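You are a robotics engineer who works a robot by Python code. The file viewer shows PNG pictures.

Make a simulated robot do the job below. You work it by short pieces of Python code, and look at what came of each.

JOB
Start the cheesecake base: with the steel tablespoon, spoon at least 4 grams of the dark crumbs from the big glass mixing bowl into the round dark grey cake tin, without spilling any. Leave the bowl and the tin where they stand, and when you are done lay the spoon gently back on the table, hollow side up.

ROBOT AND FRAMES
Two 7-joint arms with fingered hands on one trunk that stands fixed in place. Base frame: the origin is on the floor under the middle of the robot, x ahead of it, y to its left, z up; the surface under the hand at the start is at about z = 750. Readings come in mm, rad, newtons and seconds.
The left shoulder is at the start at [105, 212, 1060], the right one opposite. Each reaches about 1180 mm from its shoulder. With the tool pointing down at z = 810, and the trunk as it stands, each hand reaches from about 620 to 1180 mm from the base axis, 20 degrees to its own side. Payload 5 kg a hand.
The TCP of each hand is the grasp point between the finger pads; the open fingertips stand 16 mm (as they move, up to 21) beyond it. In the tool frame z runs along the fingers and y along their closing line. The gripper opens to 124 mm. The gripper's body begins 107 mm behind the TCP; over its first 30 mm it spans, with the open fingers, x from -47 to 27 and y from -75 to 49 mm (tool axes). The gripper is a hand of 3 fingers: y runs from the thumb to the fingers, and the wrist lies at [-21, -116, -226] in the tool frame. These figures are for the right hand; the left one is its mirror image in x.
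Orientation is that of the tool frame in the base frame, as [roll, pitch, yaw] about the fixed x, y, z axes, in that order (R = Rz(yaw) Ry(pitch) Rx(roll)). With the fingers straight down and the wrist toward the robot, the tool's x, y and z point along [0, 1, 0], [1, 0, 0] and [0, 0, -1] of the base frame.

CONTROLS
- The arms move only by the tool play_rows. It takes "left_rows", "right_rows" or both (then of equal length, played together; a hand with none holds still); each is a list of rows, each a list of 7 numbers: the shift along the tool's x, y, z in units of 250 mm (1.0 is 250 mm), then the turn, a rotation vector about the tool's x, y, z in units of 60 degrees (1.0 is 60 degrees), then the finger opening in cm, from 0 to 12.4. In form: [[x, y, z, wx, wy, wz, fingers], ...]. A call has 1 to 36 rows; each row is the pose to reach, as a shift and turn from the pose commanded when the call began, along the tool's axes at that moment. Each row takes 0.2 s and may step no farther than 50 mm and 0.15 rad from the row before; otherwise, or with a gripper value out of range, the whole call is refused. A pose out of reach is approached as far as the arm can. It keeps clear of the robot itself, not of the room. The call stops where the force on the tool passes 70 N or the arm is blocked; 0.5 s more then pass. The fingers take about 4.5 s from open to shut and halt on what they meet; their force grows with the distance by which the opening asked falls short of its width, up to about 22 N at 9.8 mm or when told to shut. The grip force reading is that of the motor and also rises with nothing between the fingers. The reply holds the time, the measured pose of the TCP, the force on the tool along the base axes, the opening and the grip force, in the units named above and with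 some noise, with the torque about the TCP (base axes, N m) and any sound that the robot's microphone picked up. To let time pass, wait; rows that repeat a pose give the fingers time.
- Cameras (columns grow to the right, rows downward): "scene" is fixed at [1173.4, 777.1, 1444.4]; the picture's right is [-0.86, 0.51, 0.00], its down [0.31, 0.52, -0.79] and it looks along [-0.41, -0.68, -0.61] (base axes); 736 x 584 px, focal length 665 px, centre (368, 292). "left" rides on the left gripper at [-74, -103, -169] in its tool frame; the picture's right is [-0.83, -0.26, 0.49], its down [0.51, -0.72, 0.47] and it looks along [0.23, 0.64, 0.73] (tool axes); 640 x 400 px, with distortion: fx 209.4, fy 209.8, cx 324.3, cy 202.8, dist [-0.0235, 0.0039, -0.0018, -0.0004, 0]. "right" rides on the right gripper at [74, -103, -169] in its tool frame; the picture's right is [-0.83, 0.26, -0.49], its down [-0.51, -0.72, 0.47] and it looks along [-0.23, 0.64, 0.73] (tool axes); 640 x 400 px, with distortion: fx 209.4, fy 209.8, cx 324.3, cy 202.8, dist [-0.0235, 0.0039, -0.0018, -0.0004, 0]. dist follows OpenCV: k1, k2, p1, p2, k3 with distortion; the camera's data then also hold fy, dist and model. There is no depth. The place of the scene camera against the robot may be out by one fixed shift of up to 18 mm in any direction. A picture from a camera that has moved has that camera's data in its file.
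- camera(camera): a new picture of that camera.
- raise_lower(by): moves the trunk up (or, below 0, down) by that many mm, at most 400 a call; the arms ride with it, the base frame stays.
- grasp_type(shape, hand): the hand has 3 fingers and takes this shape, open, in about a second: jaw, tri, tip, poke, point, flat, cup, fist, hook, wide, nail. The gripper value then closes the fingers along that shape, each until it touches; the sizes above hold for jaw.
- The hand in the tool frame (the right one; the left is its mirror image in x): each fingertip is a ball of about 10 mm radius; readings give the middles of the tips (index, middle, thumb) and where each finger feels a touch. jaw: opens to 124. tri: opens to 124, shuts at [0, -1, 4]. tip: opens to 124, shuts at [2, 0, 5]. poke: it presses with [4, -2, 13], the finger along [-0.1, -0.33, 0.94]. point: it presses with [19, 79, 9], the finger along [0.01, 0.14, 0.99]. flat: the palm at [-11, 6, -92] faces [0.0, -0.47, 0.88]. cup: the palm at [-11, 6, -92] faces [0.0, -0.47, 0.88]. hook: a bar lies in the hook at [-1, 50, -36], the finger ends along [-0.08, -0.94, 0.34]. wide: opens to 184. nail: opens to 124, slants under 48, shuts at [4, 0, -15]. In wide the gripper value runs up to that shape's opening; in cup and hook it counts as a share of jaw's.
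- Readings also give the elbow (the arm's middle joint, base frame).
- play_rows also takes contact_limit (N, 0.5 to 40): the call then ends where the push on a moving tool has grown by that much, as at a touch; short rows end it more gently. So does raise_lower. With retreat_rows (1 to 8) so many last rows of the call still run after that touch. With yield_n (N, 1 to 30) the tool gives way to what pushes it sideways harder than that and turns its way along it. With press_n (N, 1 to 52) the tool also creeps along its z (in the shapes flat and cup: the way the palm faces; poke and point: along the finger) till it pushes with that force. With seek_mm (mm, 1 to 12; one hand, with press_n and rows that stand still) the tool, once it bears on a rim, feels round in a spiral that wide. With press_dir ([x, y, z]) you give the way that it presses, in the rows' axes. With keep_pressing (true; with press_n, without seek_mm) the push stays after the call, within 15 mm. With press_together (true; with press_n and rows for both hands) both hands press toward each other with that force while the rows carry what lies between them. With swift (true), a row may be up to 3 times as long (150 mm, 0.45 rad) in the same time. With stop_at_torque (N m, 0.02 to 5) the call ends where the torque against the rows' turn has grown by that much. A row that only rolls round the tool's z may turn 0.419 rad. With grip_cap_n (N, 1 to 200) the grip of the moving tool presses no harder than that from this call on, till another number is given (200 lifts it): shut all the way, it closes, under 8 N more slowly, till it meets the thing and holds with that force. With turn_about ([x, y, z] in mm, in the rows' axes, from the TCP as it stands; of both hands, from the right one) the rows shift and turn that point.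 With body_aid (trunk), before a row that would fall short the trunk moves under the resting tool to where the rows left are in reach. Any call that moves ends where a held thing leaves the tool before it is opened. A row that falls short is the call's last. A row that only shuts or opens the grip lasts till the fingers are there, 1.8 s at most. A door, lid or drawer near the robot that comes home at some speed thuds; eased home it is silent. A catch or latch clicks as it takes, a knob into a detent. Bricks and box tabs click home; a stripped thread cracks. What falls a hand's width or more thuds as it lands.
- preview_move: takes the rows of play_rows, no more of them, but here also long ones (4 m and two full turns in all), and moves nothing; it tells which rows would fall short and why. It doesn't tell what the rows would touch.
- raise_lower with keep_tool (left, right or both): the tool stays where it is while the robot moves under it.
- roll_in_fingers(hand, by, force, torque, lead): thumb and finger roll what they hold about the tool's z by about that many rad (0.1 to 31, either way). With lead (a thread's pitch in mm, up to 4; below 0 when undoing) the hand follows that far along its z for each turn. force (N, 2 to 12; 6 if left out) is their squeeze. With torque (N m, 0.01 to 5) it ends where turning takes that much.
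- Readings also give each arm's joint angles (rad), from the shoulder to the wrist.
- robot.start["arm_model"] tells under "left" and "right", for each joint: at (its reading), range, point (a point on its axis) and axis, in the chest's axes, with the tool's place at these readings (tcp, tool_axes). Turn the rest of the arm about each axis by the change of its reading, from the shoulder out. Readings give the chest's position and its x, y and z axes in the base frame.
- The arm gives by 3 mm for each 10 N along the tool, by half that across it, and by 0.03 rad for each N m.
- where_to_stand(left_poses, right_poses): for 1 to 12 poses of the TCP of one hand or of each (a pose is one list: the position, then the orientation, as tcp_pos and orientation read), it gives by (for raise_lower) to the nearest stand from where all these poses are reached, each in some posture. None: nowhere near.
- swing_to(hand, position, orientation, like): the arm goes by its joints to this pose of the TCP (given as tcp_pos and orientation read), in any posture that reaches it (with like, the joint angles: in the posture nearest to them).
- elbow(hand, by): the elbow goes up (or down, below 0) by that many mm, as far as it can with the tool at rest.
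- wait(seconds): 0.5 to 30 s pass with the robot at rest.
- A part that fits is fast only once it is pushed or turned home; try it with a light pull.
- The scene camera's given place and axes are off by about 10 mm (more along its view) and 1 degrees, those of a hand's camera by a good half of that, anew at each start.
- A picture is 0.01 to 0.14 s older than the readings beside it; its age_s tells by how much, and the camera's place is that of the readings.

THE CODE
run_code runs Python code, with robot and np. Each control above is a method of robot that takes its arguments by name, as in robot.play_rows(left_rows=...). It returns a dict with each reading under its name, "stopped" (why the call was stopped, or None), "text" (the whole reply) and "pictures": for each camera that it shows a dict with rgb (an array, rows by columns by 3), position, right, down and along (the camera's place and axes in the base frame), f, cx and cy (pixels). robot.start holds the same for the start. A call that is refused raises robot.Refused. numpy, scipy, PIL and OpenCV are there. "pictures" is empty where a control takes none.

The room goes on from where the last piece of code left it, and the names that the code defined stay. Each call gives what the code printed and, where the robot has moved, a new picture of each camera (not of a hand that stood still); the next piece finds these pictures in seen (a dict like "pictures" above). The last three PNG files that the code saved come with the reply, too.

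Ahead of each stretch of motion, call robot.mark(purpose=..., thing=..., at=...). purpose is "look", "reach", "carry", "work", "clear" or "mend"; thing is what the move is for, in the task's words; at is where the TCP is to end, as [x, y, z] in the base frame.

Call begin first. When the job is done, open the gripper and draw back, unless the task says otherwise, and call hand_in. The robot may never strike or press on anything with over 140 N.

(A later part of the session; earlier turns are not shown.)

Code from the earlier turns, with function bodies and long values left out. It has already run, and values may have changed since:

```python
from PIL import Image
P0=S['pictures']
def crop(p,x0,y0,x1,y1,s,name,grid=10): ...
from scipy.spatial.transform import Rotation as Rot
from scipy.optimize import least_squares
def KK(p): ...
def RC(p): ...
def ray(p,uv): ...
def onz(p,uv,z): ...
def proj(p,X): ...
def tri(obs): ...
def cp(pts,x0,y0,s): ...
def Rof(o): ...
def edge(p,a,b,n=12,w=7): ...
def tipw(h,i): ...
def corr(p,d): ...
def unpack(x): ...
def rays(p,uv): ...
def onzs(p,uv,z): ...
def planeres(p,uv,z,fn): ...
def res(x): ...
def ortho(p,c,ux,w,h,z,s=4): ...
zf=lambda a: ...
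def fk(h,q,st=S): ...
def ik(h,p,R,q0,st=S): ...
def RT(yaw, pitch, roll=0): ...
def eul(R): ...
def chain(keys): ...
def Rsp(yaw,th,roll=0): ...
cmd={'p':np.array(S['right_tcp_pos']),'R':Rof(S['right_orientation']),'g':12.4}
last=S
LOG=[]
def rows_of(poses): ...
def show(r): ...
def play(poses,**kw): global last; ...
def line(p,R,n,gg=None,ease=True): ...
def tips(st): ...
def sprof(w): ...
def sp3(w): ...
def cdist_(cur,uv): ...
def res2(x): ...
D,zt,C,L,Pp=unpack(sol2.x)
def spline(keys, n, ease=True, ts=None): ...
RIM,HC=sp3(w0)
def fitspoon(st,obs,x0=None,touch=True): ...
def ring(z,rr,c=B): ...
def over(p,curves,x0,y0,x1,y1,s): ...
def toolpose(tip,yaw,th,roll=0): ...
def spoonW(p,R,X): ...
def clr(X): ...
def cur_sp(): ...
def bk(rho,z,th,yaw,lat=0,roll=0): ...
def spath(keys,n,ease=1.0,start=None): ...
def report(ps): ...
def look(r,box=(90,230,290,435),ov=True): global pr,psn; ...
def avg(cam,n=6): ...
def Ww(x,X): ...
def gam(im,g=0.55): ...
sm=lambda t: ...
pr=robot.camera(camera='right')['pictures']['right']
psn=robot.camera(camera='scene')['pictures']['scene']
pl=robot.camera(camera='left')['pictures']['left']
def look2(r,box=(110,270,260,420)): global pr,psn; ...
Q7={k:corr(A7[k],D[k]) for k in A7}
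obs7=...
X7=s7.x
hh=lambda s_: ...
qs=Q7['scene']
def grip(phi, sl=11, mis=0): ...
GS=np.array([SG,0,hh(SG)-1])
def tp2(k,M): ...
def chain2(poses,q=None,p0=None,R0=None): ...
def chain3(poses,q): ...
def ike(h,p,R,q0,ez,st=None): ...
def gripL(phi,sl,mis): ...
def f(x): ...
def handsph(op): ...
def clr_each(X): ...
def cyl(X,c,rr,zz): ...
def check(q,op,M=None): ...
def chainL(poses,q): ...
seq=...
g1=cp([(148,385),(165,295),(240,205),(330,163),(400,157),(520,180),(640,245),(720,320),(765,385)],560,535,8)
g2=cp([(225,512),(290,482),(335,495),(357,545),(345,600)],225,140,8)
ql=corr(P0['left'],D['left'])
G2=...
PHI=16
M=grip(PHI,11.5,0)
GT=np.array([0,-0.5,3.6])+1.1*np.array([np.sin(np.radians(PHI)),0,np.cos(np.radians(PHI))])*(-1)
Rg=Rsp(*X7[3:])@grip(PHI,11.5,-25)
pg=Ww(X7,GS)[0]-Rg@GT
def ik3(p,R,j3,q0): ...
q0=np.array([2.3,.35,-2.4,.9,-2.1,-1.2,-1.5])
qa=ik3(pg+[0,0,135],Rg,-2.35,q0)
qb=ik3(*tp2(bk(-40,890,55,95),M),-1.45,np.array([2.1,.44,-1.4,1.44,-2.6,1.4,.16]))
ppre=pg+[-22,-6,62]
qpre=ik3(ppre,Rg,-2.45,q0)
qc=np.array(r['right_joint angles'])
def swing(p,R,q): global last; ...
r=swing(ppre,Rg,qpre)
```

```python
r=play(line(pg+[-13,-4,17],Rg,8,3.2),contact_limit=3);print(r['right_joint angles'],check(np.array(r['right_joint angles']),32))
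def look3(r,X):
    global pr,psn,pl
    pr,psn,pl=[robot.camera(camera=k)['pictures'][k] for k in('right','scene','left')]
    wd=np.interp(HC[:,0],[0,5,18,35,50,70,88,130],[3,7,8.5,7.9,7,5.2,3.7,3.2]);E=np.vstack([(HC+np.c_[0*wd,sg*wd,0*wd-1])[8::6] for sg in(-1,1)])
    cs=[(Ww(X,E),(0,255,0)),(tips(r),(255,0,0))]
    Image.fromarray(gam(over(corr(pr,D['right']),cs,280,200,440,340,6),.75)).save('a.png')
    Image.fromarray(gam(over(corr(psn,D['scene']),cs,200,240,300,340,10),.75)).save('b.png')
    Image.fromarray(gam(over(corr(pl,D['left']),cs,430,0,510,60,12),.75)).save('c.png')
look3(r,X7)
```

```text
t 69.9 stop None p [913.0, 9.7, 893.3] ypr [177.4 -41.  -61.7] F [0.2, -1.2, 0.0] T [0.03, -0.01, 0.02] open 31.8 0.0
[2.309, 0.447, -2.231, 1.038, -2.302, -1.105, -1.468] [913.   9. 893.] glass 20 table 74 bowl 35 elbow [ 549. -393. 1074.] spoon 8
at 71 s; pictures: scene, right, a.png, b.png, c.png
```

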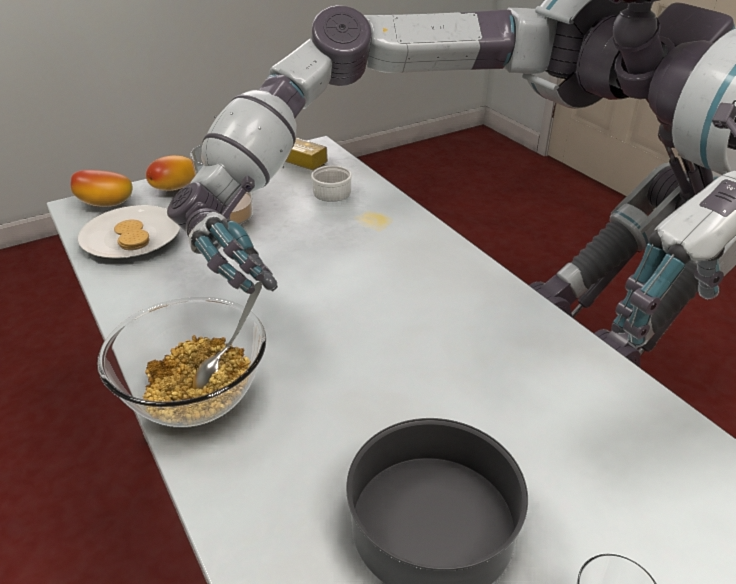

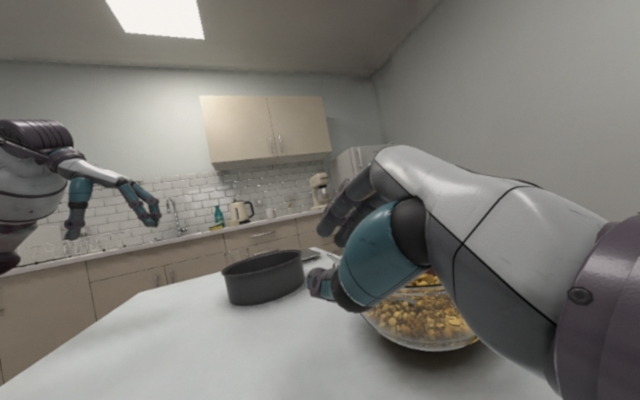

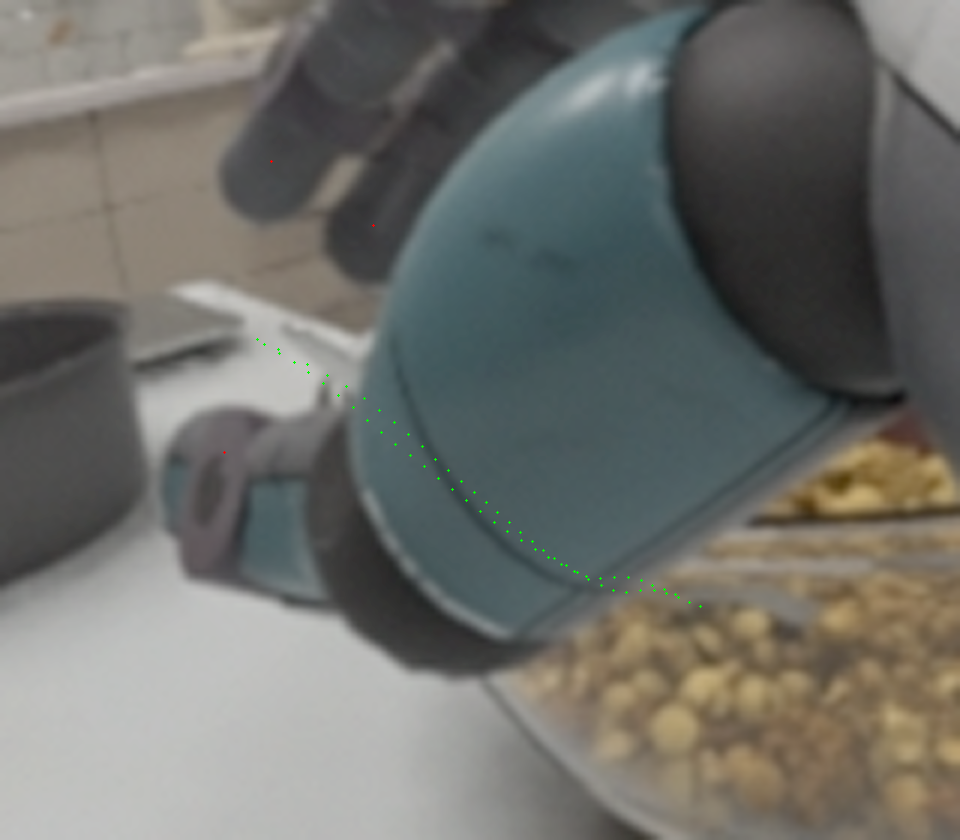

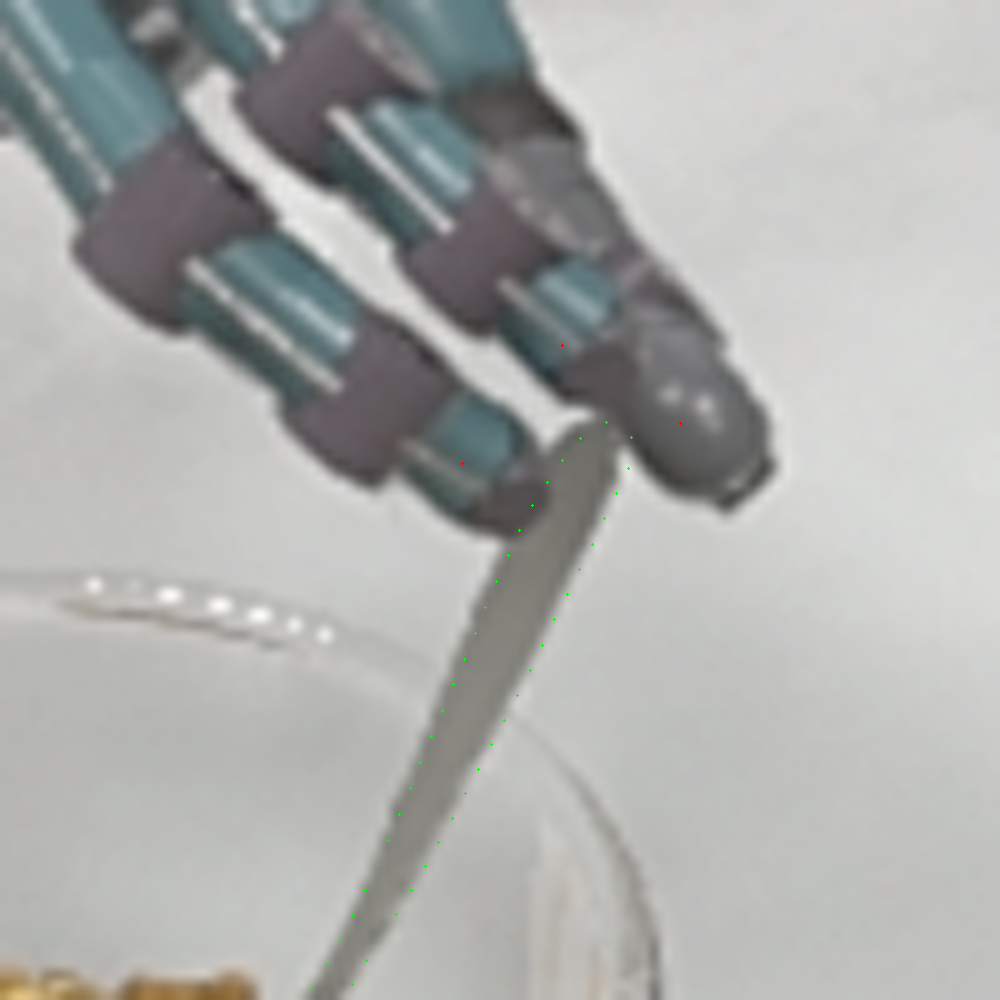

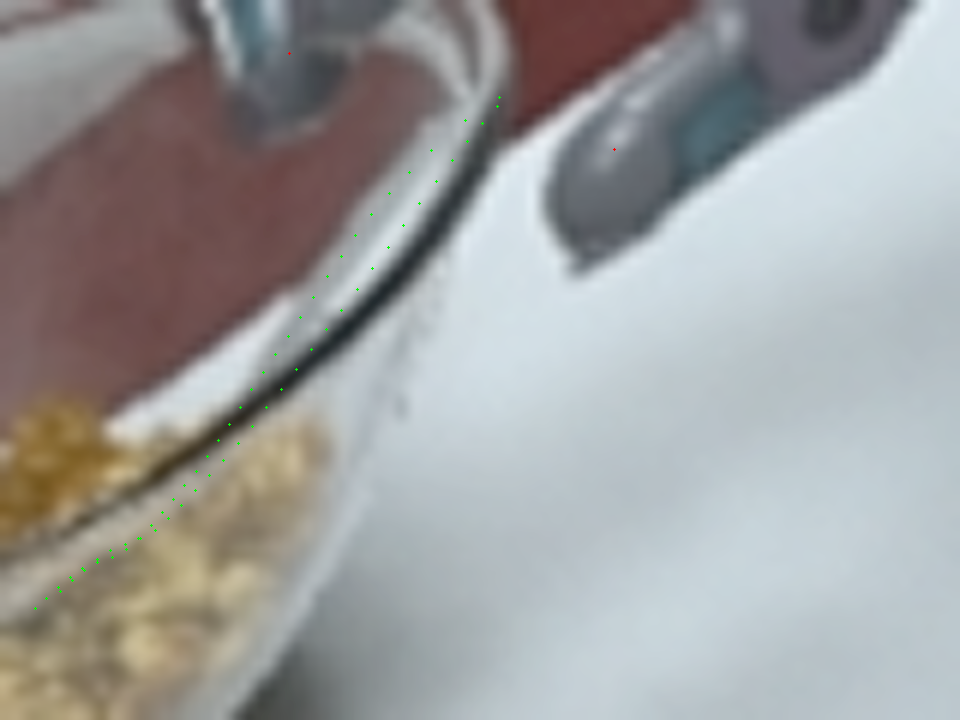

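```python
S8=r;A8={k:avg(k,3) for k in('scene','right','left')};Q8={k:corr(A8[k],D[k]) for k in A8}
crop(A8['right'],300,225,360,285,16,'a.png',5);crop(A8['left'],435,0,495,45,18,'b.png',5);crop(A8['right'],360,265,460,325,10,'c.png',5)
```

```text
at 71 s; pictures: a.png, b.png, c.png
```

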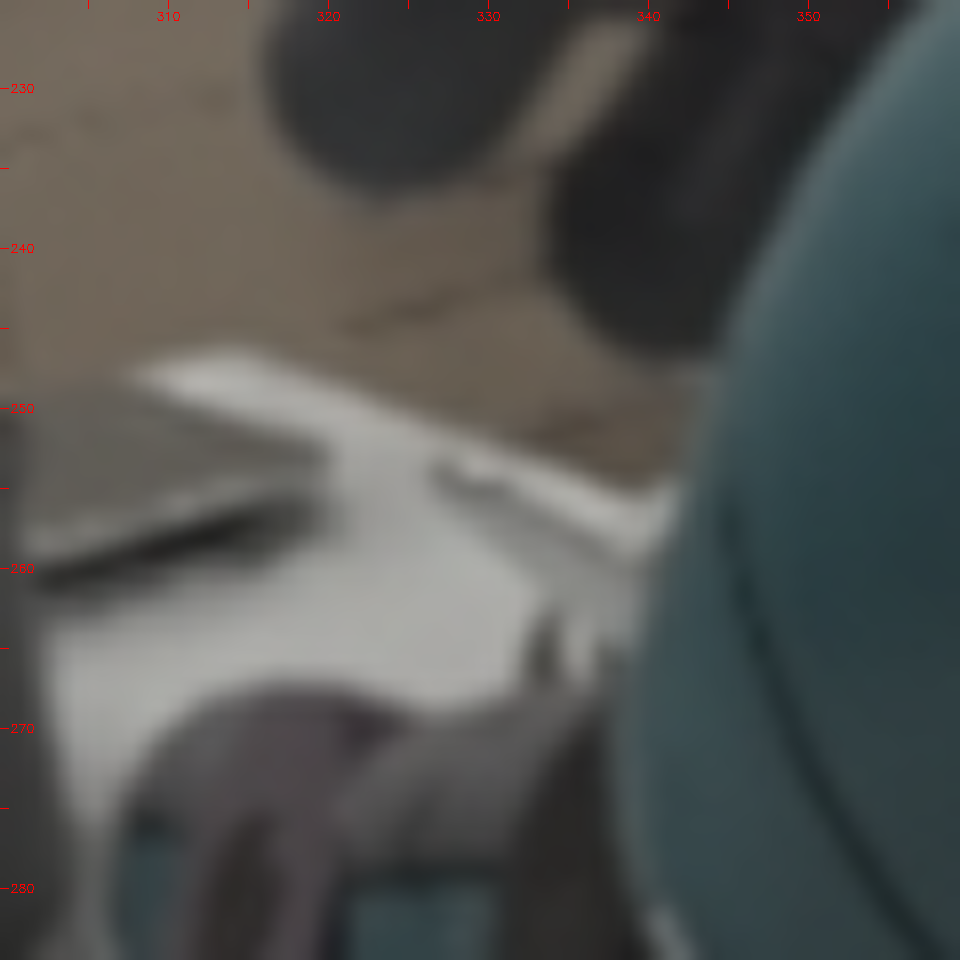

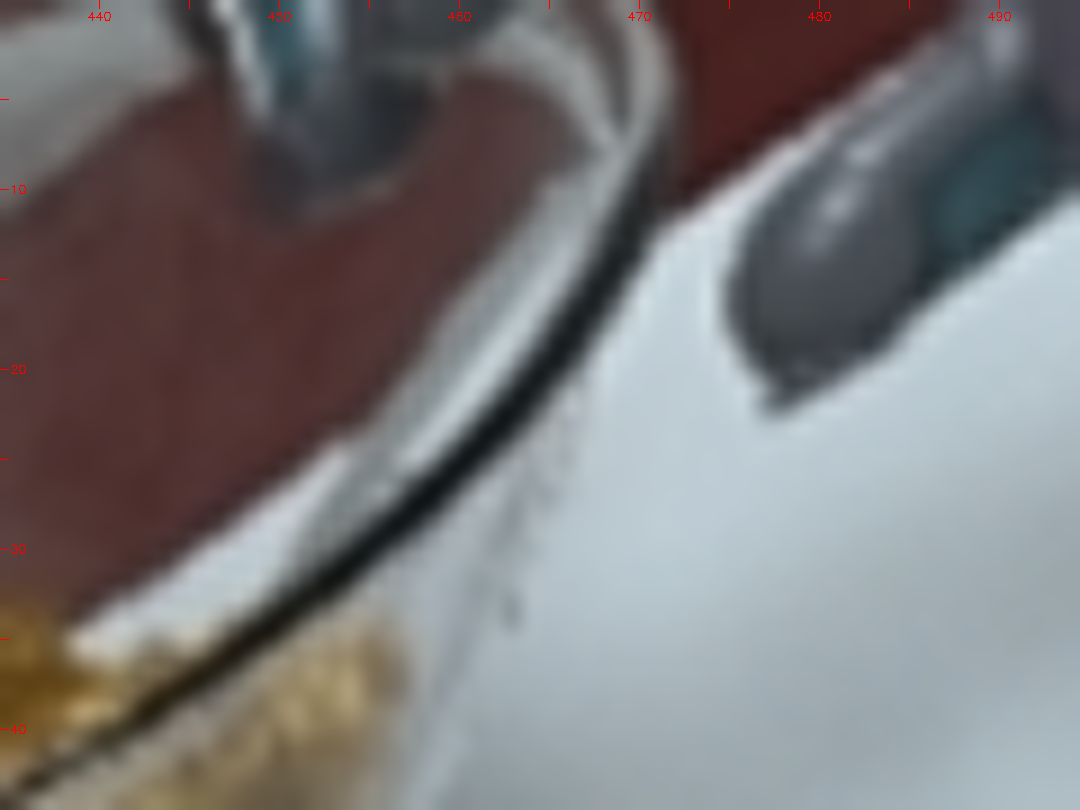

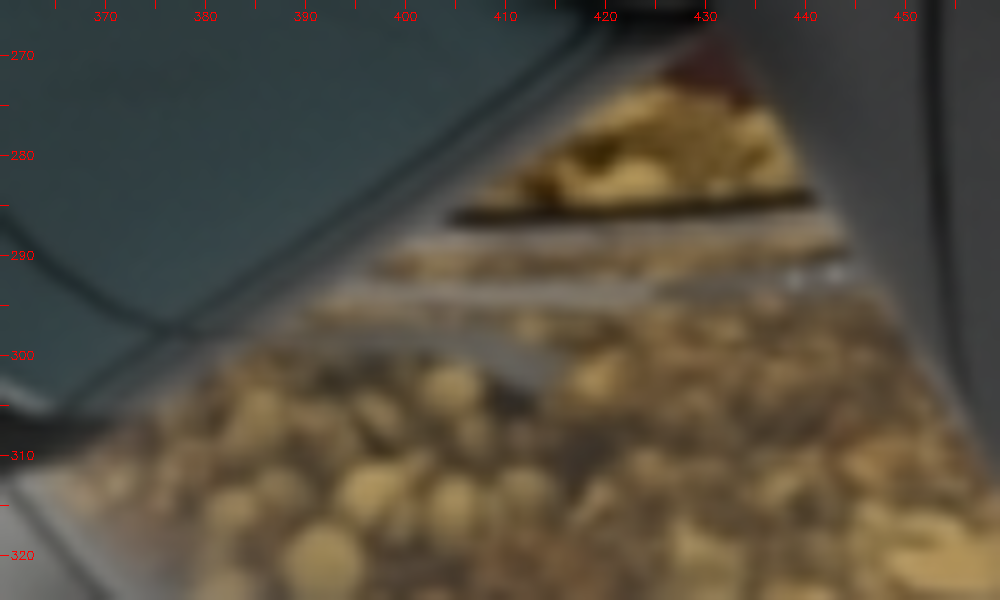

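```python
def f(x):
    r=[]
    for k,(ro,ho) in obs7.items():
        r+=list(0.4*cdist_(proj(Q7[k],Ww(x,RIM)),ro))+list(0.6*cdist_(proj(Q7[k],Ww(x,HC-[0,0,1.5])),ho))
    r+=list(proj(Q7['scene'],Ww(x,[0,0,1]))[0]-cp([(730,90)],170,270,8)[0])
    r+=list(1.5*(proj(Q8['right'],Ww(x,[0,0,1]))[0]-[326.2,253.5]))+list(1.5*cdist_(proj(Q8['right'],Ww(x,HC-[0,0,1])),np.array([[335,259.8]])))
    return np.array(r)
s8=least_squares(f,X7);X8=s8.x;print(X8,X7,s8.fun)
print(Rg.T@(Ww(X8,GS)[0]-Ww(X7,GS)[0]))
Rg=Rsp(*X8[3:5],X7[5])@grip(PHI,11.5,-25);pg=Ww(X8,GS)[0]-Rg@(GT+[0,-1,0])
r=robot.elbow(hand='right',by=32);last=r;show(r);print(r['right_joint angles'],check(np.array(r['right_joint angles']),32))
r=play(line(pg,Rg,6,2.2),contact_limit=3);print(r['right_joint angles'],check(np.array(r['right_joint angles']),22))
p=np.array(r['right_tcp_pos']);R=Rof(r['right_orientation']);print(R.T@(Ww(X8,GS)[0]-p),GT,r['right_fingertips'],r.get('right_touch'))
look3(r,X8)
```

```text
[955.821  27.475 836.563  15.524  37.032 189.77 ] [954.439  27.027 835.408  15.477  35.649 189.254] [ 0.523  0.229  1.017  0.316 -0.362 -0.307 -0.023  0.181  0.295  0.465  0.199 -0.039 -0.477  0.798  0.352 -0.511 -0.645 -0.752 -0.872 -0.718 -0.606 -0.098
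 -0.38  -0.044 -0.736  1.094 -1.062  0.426  0.329]
[-0.452  2.887 -0.808]
t 71.5 stop None p [911.9, 10.3, 893.1] ypr [177.4 -41.  -61.7] F [0.3, -0.6, -1.0] T [-0.01, 0.03, 0.02] open 31.8 0.1
[2.395, 0.37, -2.466, 1.04, -2.075, -1.199, -1.543] [913.  10. 893.] glass 39 table 74 bowl 35 elbow [ 558. -363. 1108.] spoon 8
t 73.6 stop None p [927.9, 15.4, 876.4] ypr [177.  -42.3 -60.9] F [-0.1, 0.1, -1.4] T [0.01, -0.06, -0.03] open 24.6 0.0
[2.288, 0.384, -2.285, 0.939, -2.262, -1.152, -1.435] [928.  15. 876.] glass 22 table 59 bowl 14 elbow [ 560. -365. 1064.] spoon 5
[ 0.234 -1.222  2.598] [-0.303 -0.5    2.543] [[8.4, 21.0, 3.9], [-14.9, 20.0, 5.1], [-0.1, -21.0, 2.9]] None
at 75 s; pictures: scene, right, a.png, b.png, c.png
```

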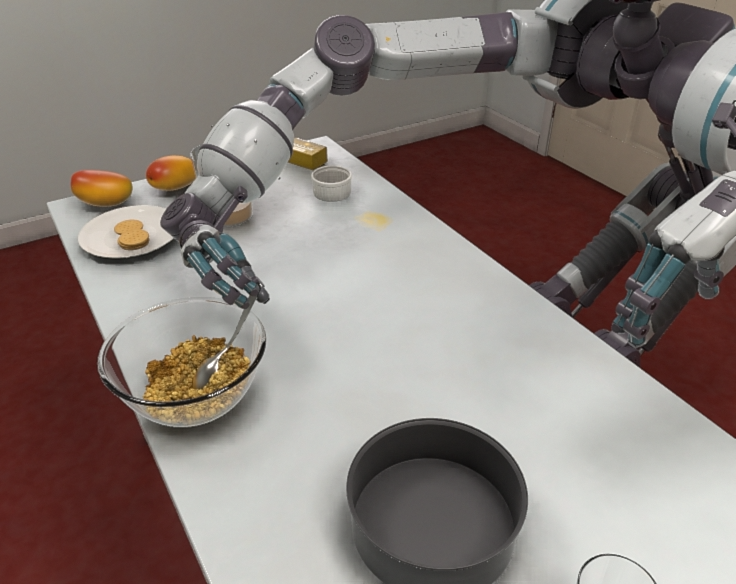

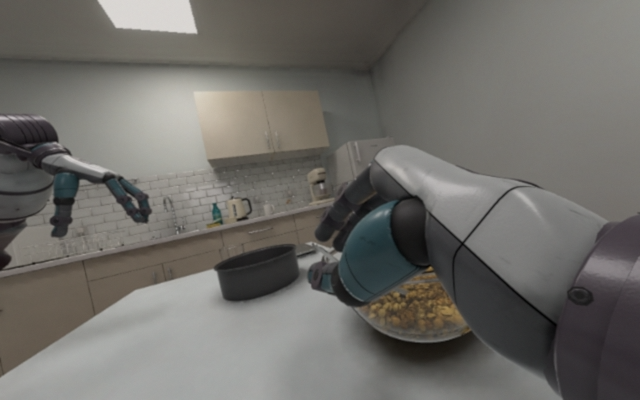

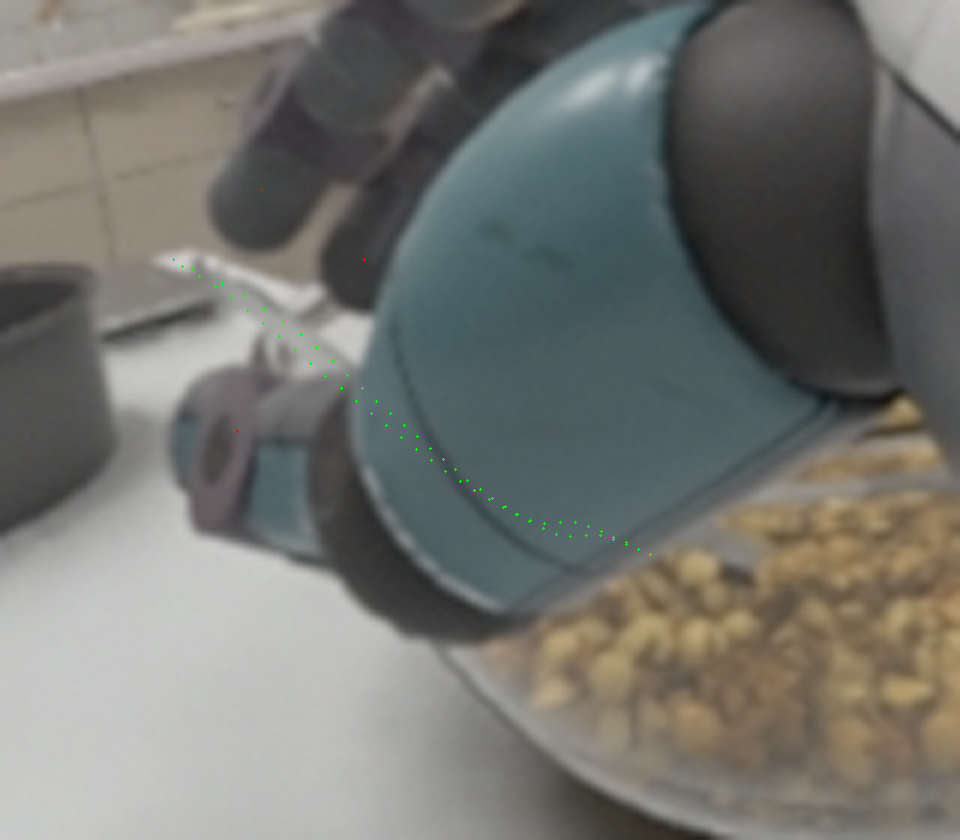

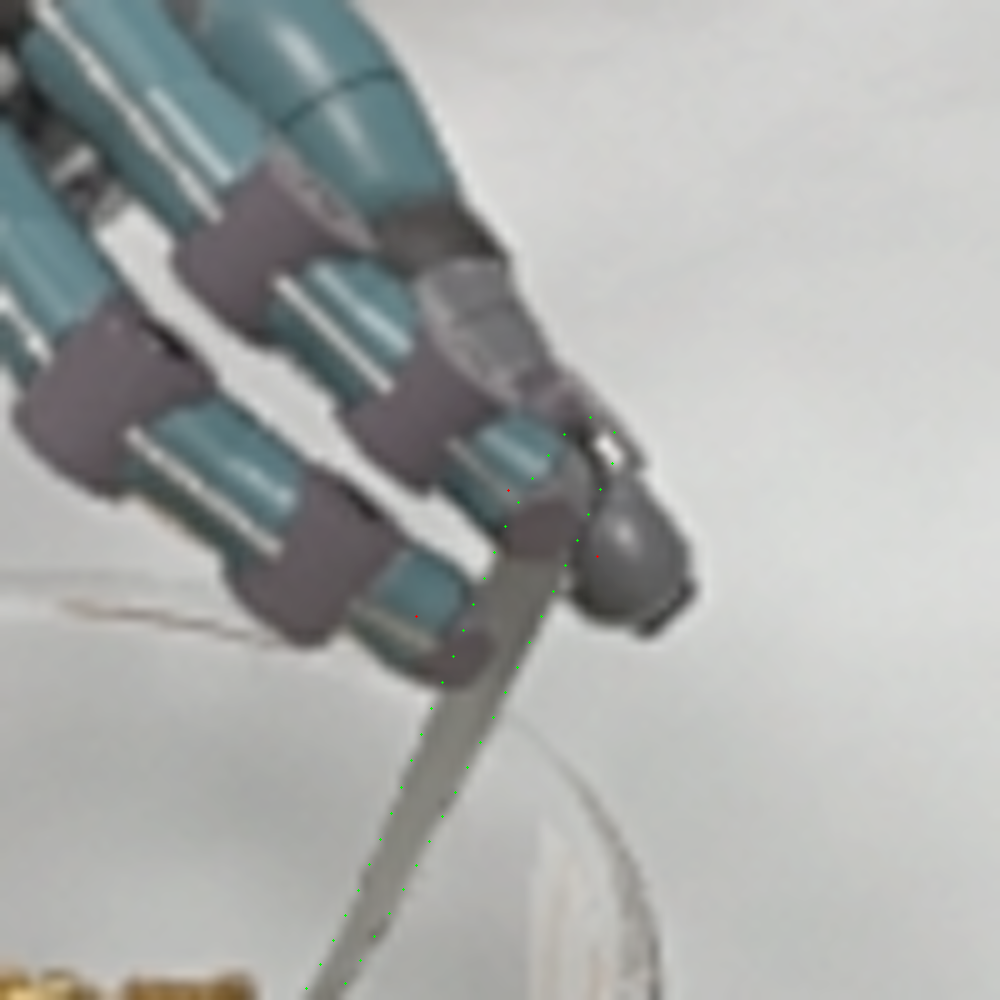

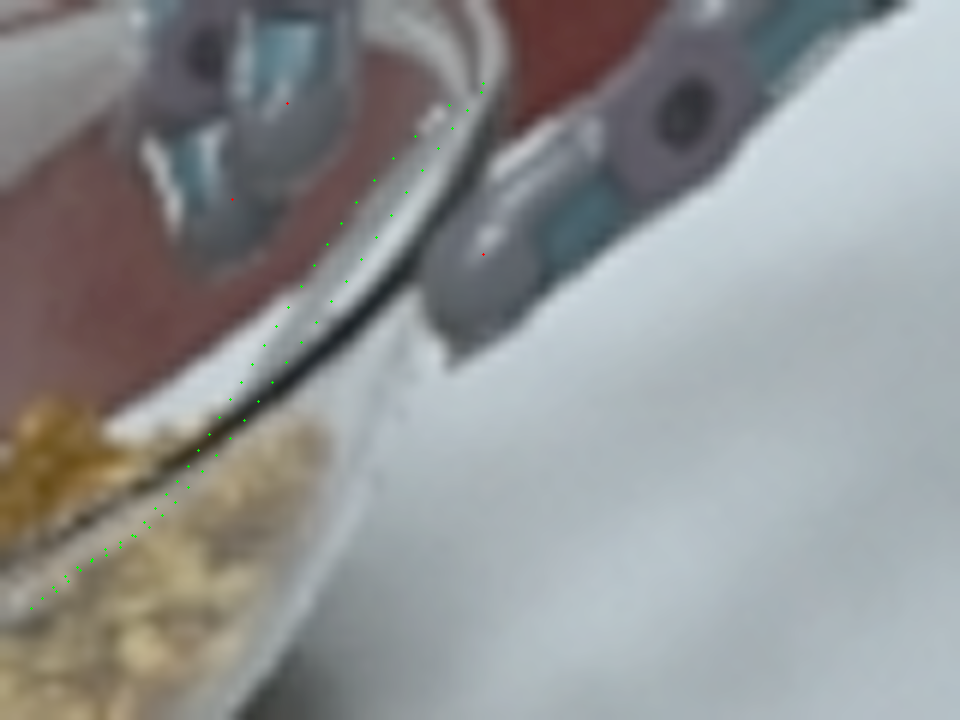

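```python
r=play([(cmd['p'],cmd['R'],0.0)]*2,grip_cap_n=7);print(r['right_joint angles'],check(np.array(r['right_joint angles']),3))
print(r['right_fingertips'],r.get('right_touch'),r.get('right_mean force'))
look3(r,X8)
```

```text
t 76.2 stop None p [928.2, 14.9, 877.2] ypr [177.  -42.3 -60.9] F [0.6, 0.1, 0.6] T [0.03, -0.05, -0.06] open 0.0 7.1
[2.288, 0.384, -2.285, 0.939, -2.26, -1.152, -1.436] [928.  15. 876.] glass 22 table 59 bowl 9 elbow [ 560. -365. 1064.] spoon -4
[[9.3, 8.4, 5.2], [-16.1, 8.9, 4.9], [-0.7, -10.3, 3.8]] [[9.1, 1.3, 5.4], [-16.7, 0.7, 5.1], [0.7, -0.5, 2.9]] [0.52, 0.27, 0.38]
at 78 s; pictures: scene, right, a.png, b.png, c.png
```

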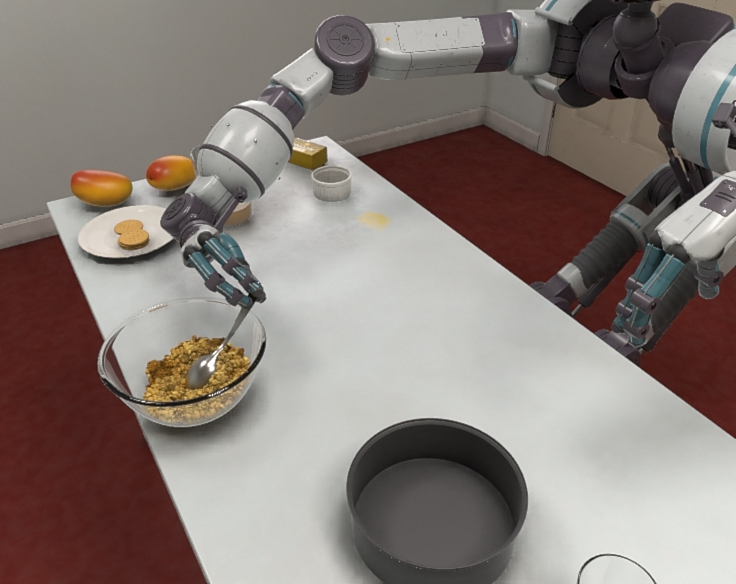

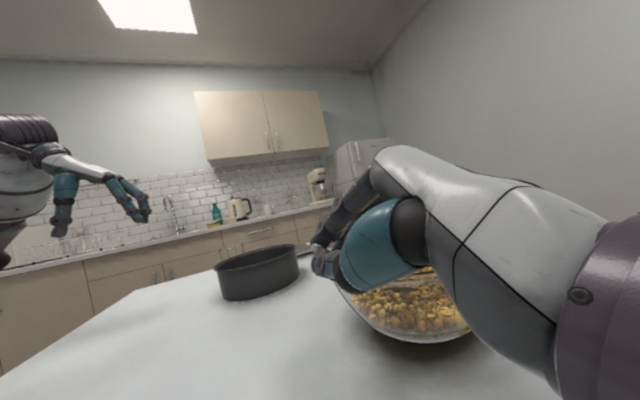

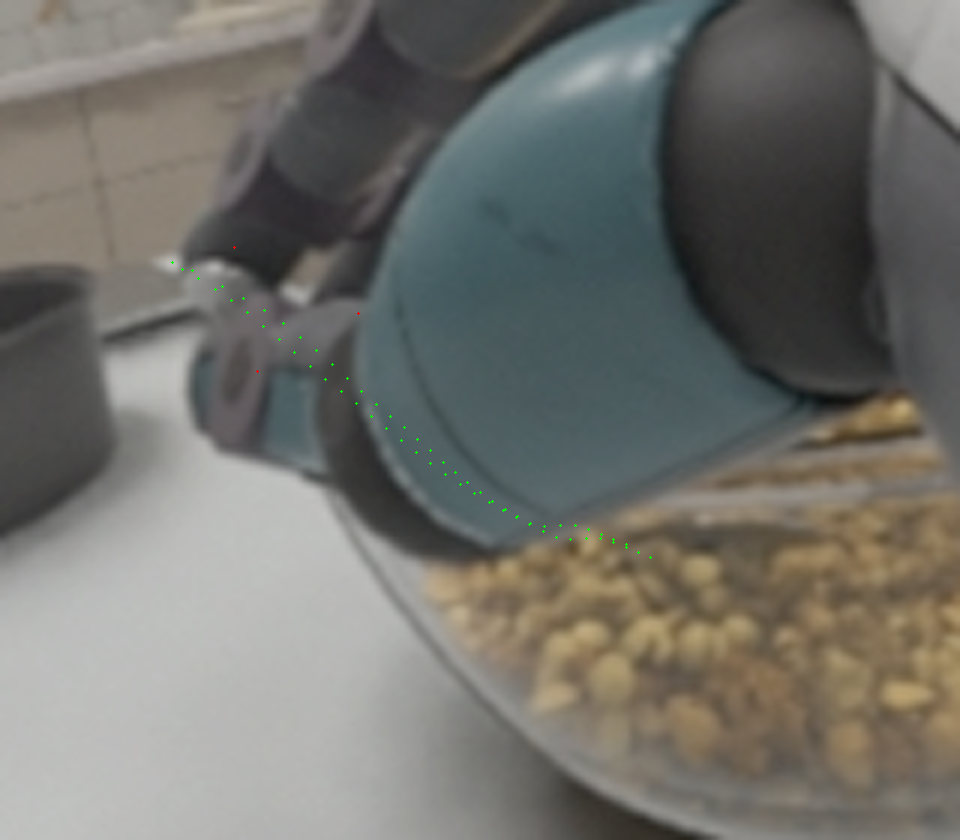

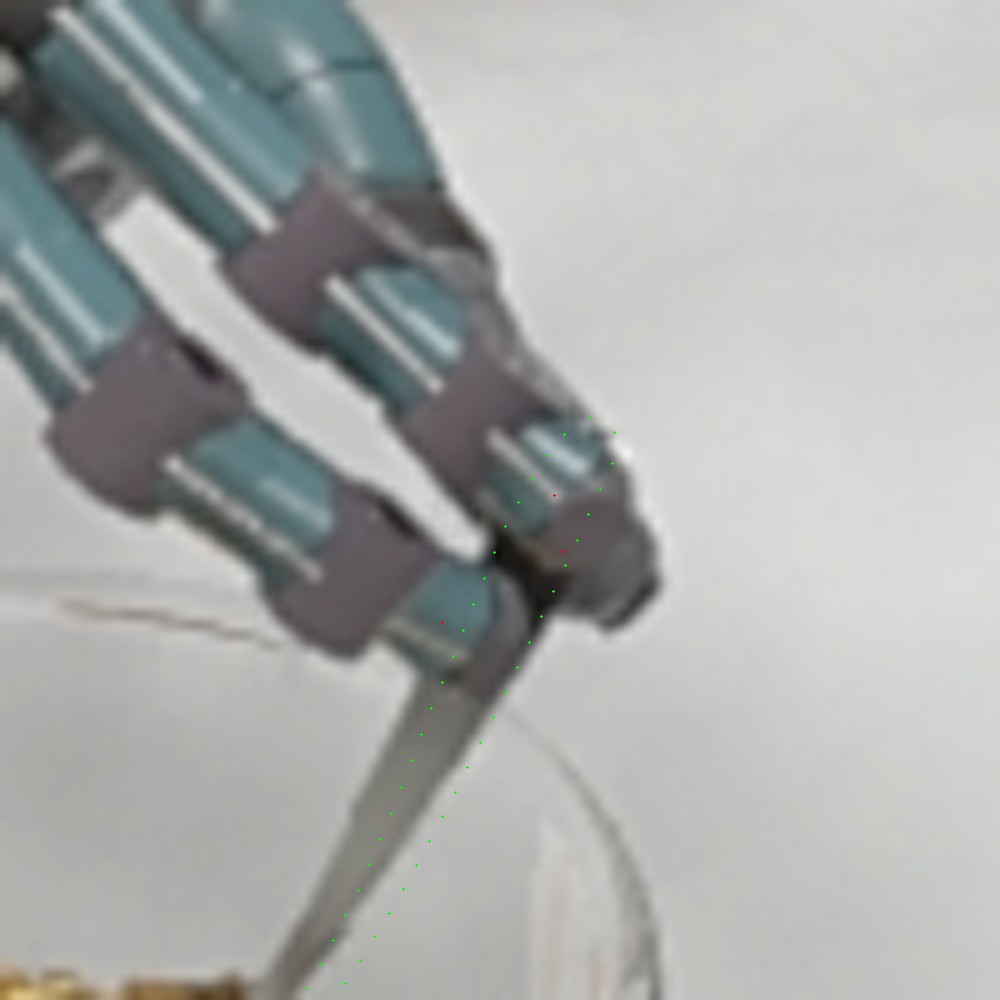

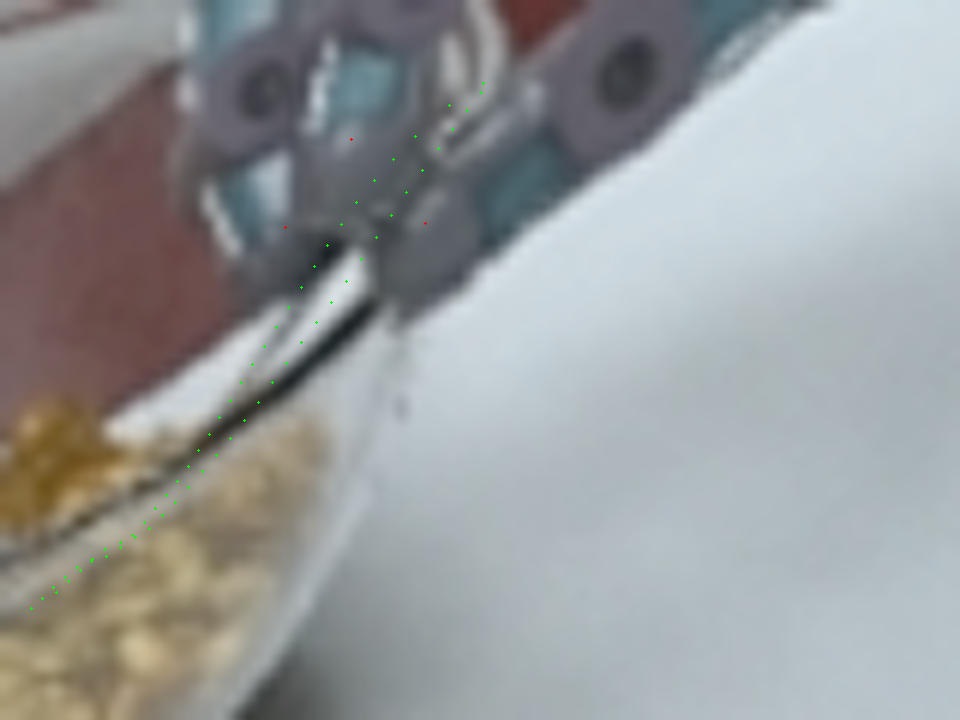

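```python
r=play([(cmd['p'],cmd['R'],0.0)]+line(cmd['p']+[0,3,70],cmd['R'],10),grip_cap_n=15);print(r['right_joint angles'],check(np.array(r['right_joint angles']),3,M))
print(r['right_fingertips'],r.get('right_touch'))
def spW(p,R,X): return p+((np.atleast_2d(X)-GS)@M+GT)@R.T
wd=np.interp(HC[:,0],[0,5,18,35,50,70,88,130],[3,7,8.5,7.9,7,5.2,3.7,3.2]);EDG=np.vstack([(HC+np.c_[0*wd,sg*wd,0*wd-1])[8::6] for sg in(-1,1)])
def look4(r,left=False):
    global pr,psn,pl
    pr,psn=[robot.camera(camera=k)['pictures'][k] for k in('right','scene')]
    p=np.array(r['right_tcp_pos']);R=Rof(r['right_orientation'])
    cs=[(spW(p,R,EDG),(0,255,0)),(spW(p,R,RIM[::8]),(0,255,0)),(tips(r),(255,0,0))]
    Image.fromarray(gam(over(corr(pr,D['right']),cs,290,210,470,340,6),.75)).save('a.png')
    q=corr(psn,D['scene']);c=proj(q,spW(p,R,[100,0,10]))[0].astype(int);c=np.clip(c,[90,90],[646,494])
    print('box',c-90);Image.fromarray(gam(over(q,cs,c[0]-90,c[1]-90,c[0]+90,c[1]+90,6),.8)).save('b.png')
    if left:
        pl=robot.camera(camera='left')['pictures']['left'];q=corr(pl,D['left']);c=proj(q,spW(p,R,[120,0,10]))[0].astype(int);c=np.clip(c,[65,55],[575,345])
        print('lbox',c-[65,55]);Image.fromarray(gam(over(q,cs,c[0]-65,c[1]-55,c[0]+65,c[1]+55,8),.75)).save('c.png')
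look4(r,True)
```

```text
t 85.1 stop None p [927.4, 19.1, 948.0] ypr [177.  -42.3 -60.9] F [0.3, -0.4, 0.2] T [-0.01, 0.03, -0.01] open 0.0 15.4
[2.363, 0.431, -2.206, 1.014, -2.339, -1.077, -1.354] [928.  19. 948.] glass 61 table 131 bowl 75 elbow [ 551. -385. 1100.] tip [1050.   68.  833.] [ 22.  37. 168.]
[[9.8, 6.9, 4.8], [-15.5, 7.7, 5.1], [0.0, -10.0, 4.2]] [[9.2, -0.3, 4.9], [-14.8, 1.0, 3.8], [0.5, -2.0, 3.9]]
box [131 214]
lbox [362   0]
at 85 s; pictures: scene, right, a.png, b.png, c.png
```

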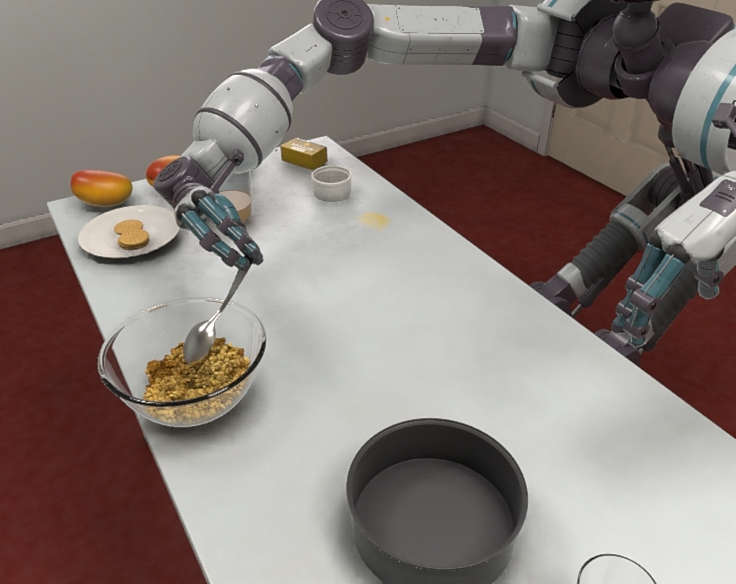

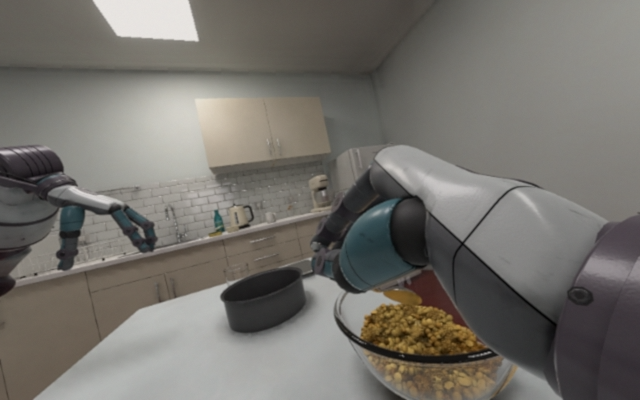

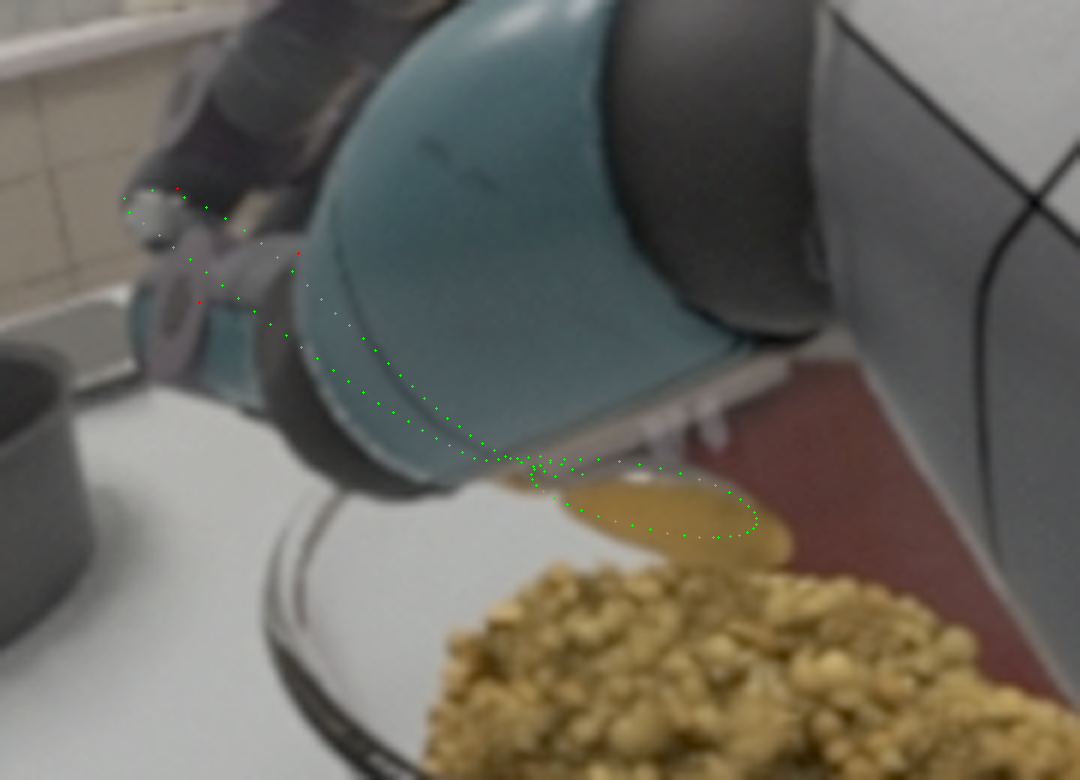

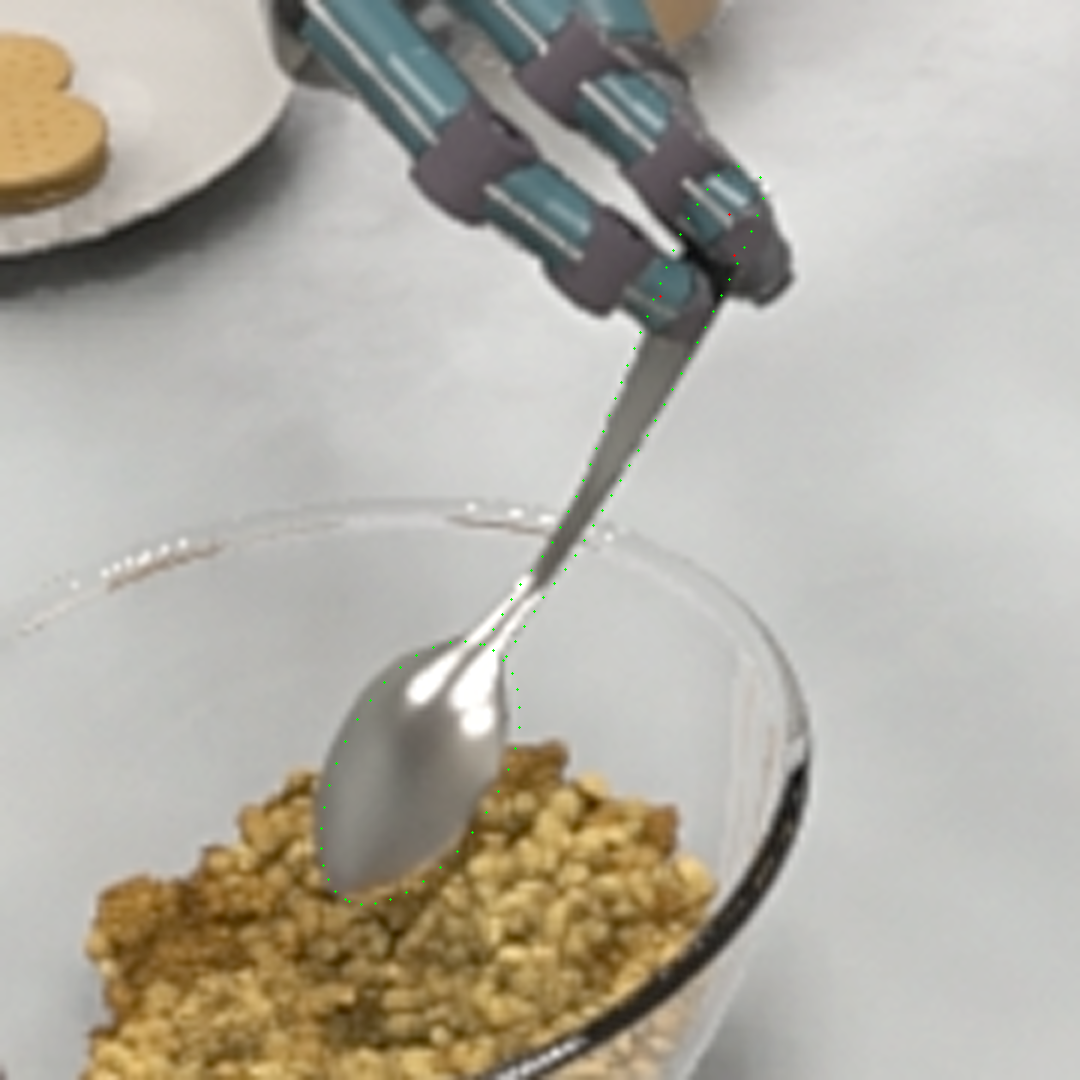

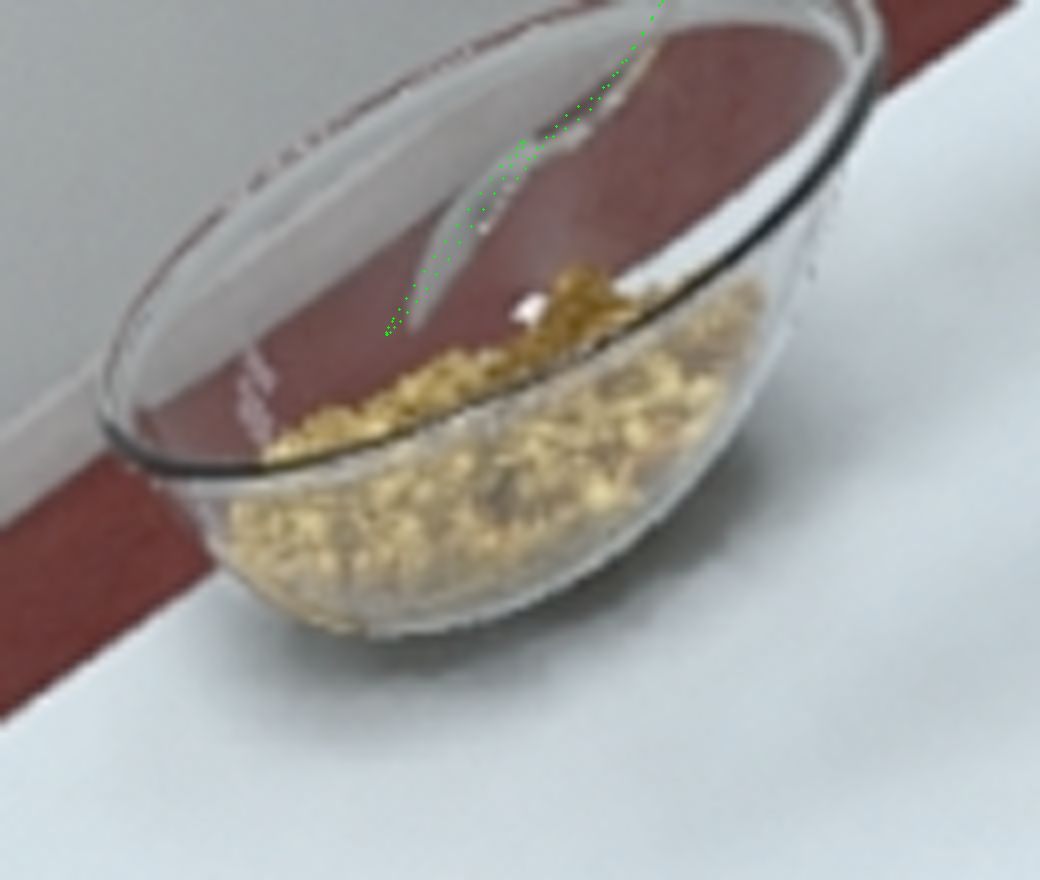

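```python
P9=dict(seen);S9=r
r=play(line(cmd['p']+[0,-3,62],cmd['R'],6))
qa=np.array(r['right_joint angles']);pb,Rb=tp2(bk(-35,885,55,95),M);qb=ik3(pb,Rb,-1.5,np.array([2.1,.44,-1.4,1.44,-2.6,1.4,.16]))
for s in np.linspace(0,1,6): print(round(s,2),check(qa+(qb-qa)*s,2,M))
if not r['stopped']:
    robot.mark(purpose='mend',thing='steel tablespoon',at=pb.round(1).tolist())
    r=swing(pb,Rb,qb)
print(r['right_fingertips'],r.get('right_touch'));look4(r)
```

```text
t 86.8 stop None p [927.4, 13.7, 1008.0] ypr [177.  -42.3 -60.8] F [-0.5, -0.5, -0.5] T [-0.04, 0.01, 0.0] open 0.0 14.8
0.0 [ 927.   14. 1009.] glass 102 table 192 bowl 135 elbow [ 543. -395. 1134.] tip [1050.   63.  894.] [ 22.  37. 168.]
0.2 [ 993.   52. 1009.] glass 118 table 203 bowl 139 elbow [ 544. -395. 1124.] tip [1072.   70.  855.] [ 11.  58. 178.]
0.4 [1049.   58. 1010.] glass 140 table 223 bowl 139 elbow [ 545. -396. 1114.] tip [1074.   73.  838.] [  17.   78. -155.]
0.6 [1085.   32. 1010.] glass 160 table 218 bowl 120 elbow [ 545. -398. 1105.] tip [1067.   71.  841.] [107.  79. -42.]
0.8 [1090.  -23. 1012.] glass 181 table 214 bowl 111 elbow [ 545. -400. 1096.] tip [1060.   54.  859.] [111.  66. -12.]
1.0 [1057.  -97. 1021.] glass 192 table 223 bowl 130 elbow [ 545. -402. 1087.] tip [1050.   12.  885.] [95. 55. -0.]
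t 91.2 stop None p [1057.2, -97.7, 1019.7] ypr [-63.7 -41.3  75.5] F [0.1, 1.2, -0.1] T [-0.03, 0.0, -0.02] open 0.0 15.5
[2.262, 0.482, -1.47, 1.422, -2.431, 1.33, 0.278] [547.1, -403.0, 1078.2] [89.8, 0.4, 1071.9]
[[9.8, 6.9, 4.8], [-15.5, 7.7, 5.1], [0.0, -10.0, 4.2]] [[9.5, -0.7, 4.9], [-14.8, -0.1, 3.7], [0.5, -1.4, 3.5]]
box [ 53 161]
at 91 s; pictures: scene, right, a.png, b.png
```

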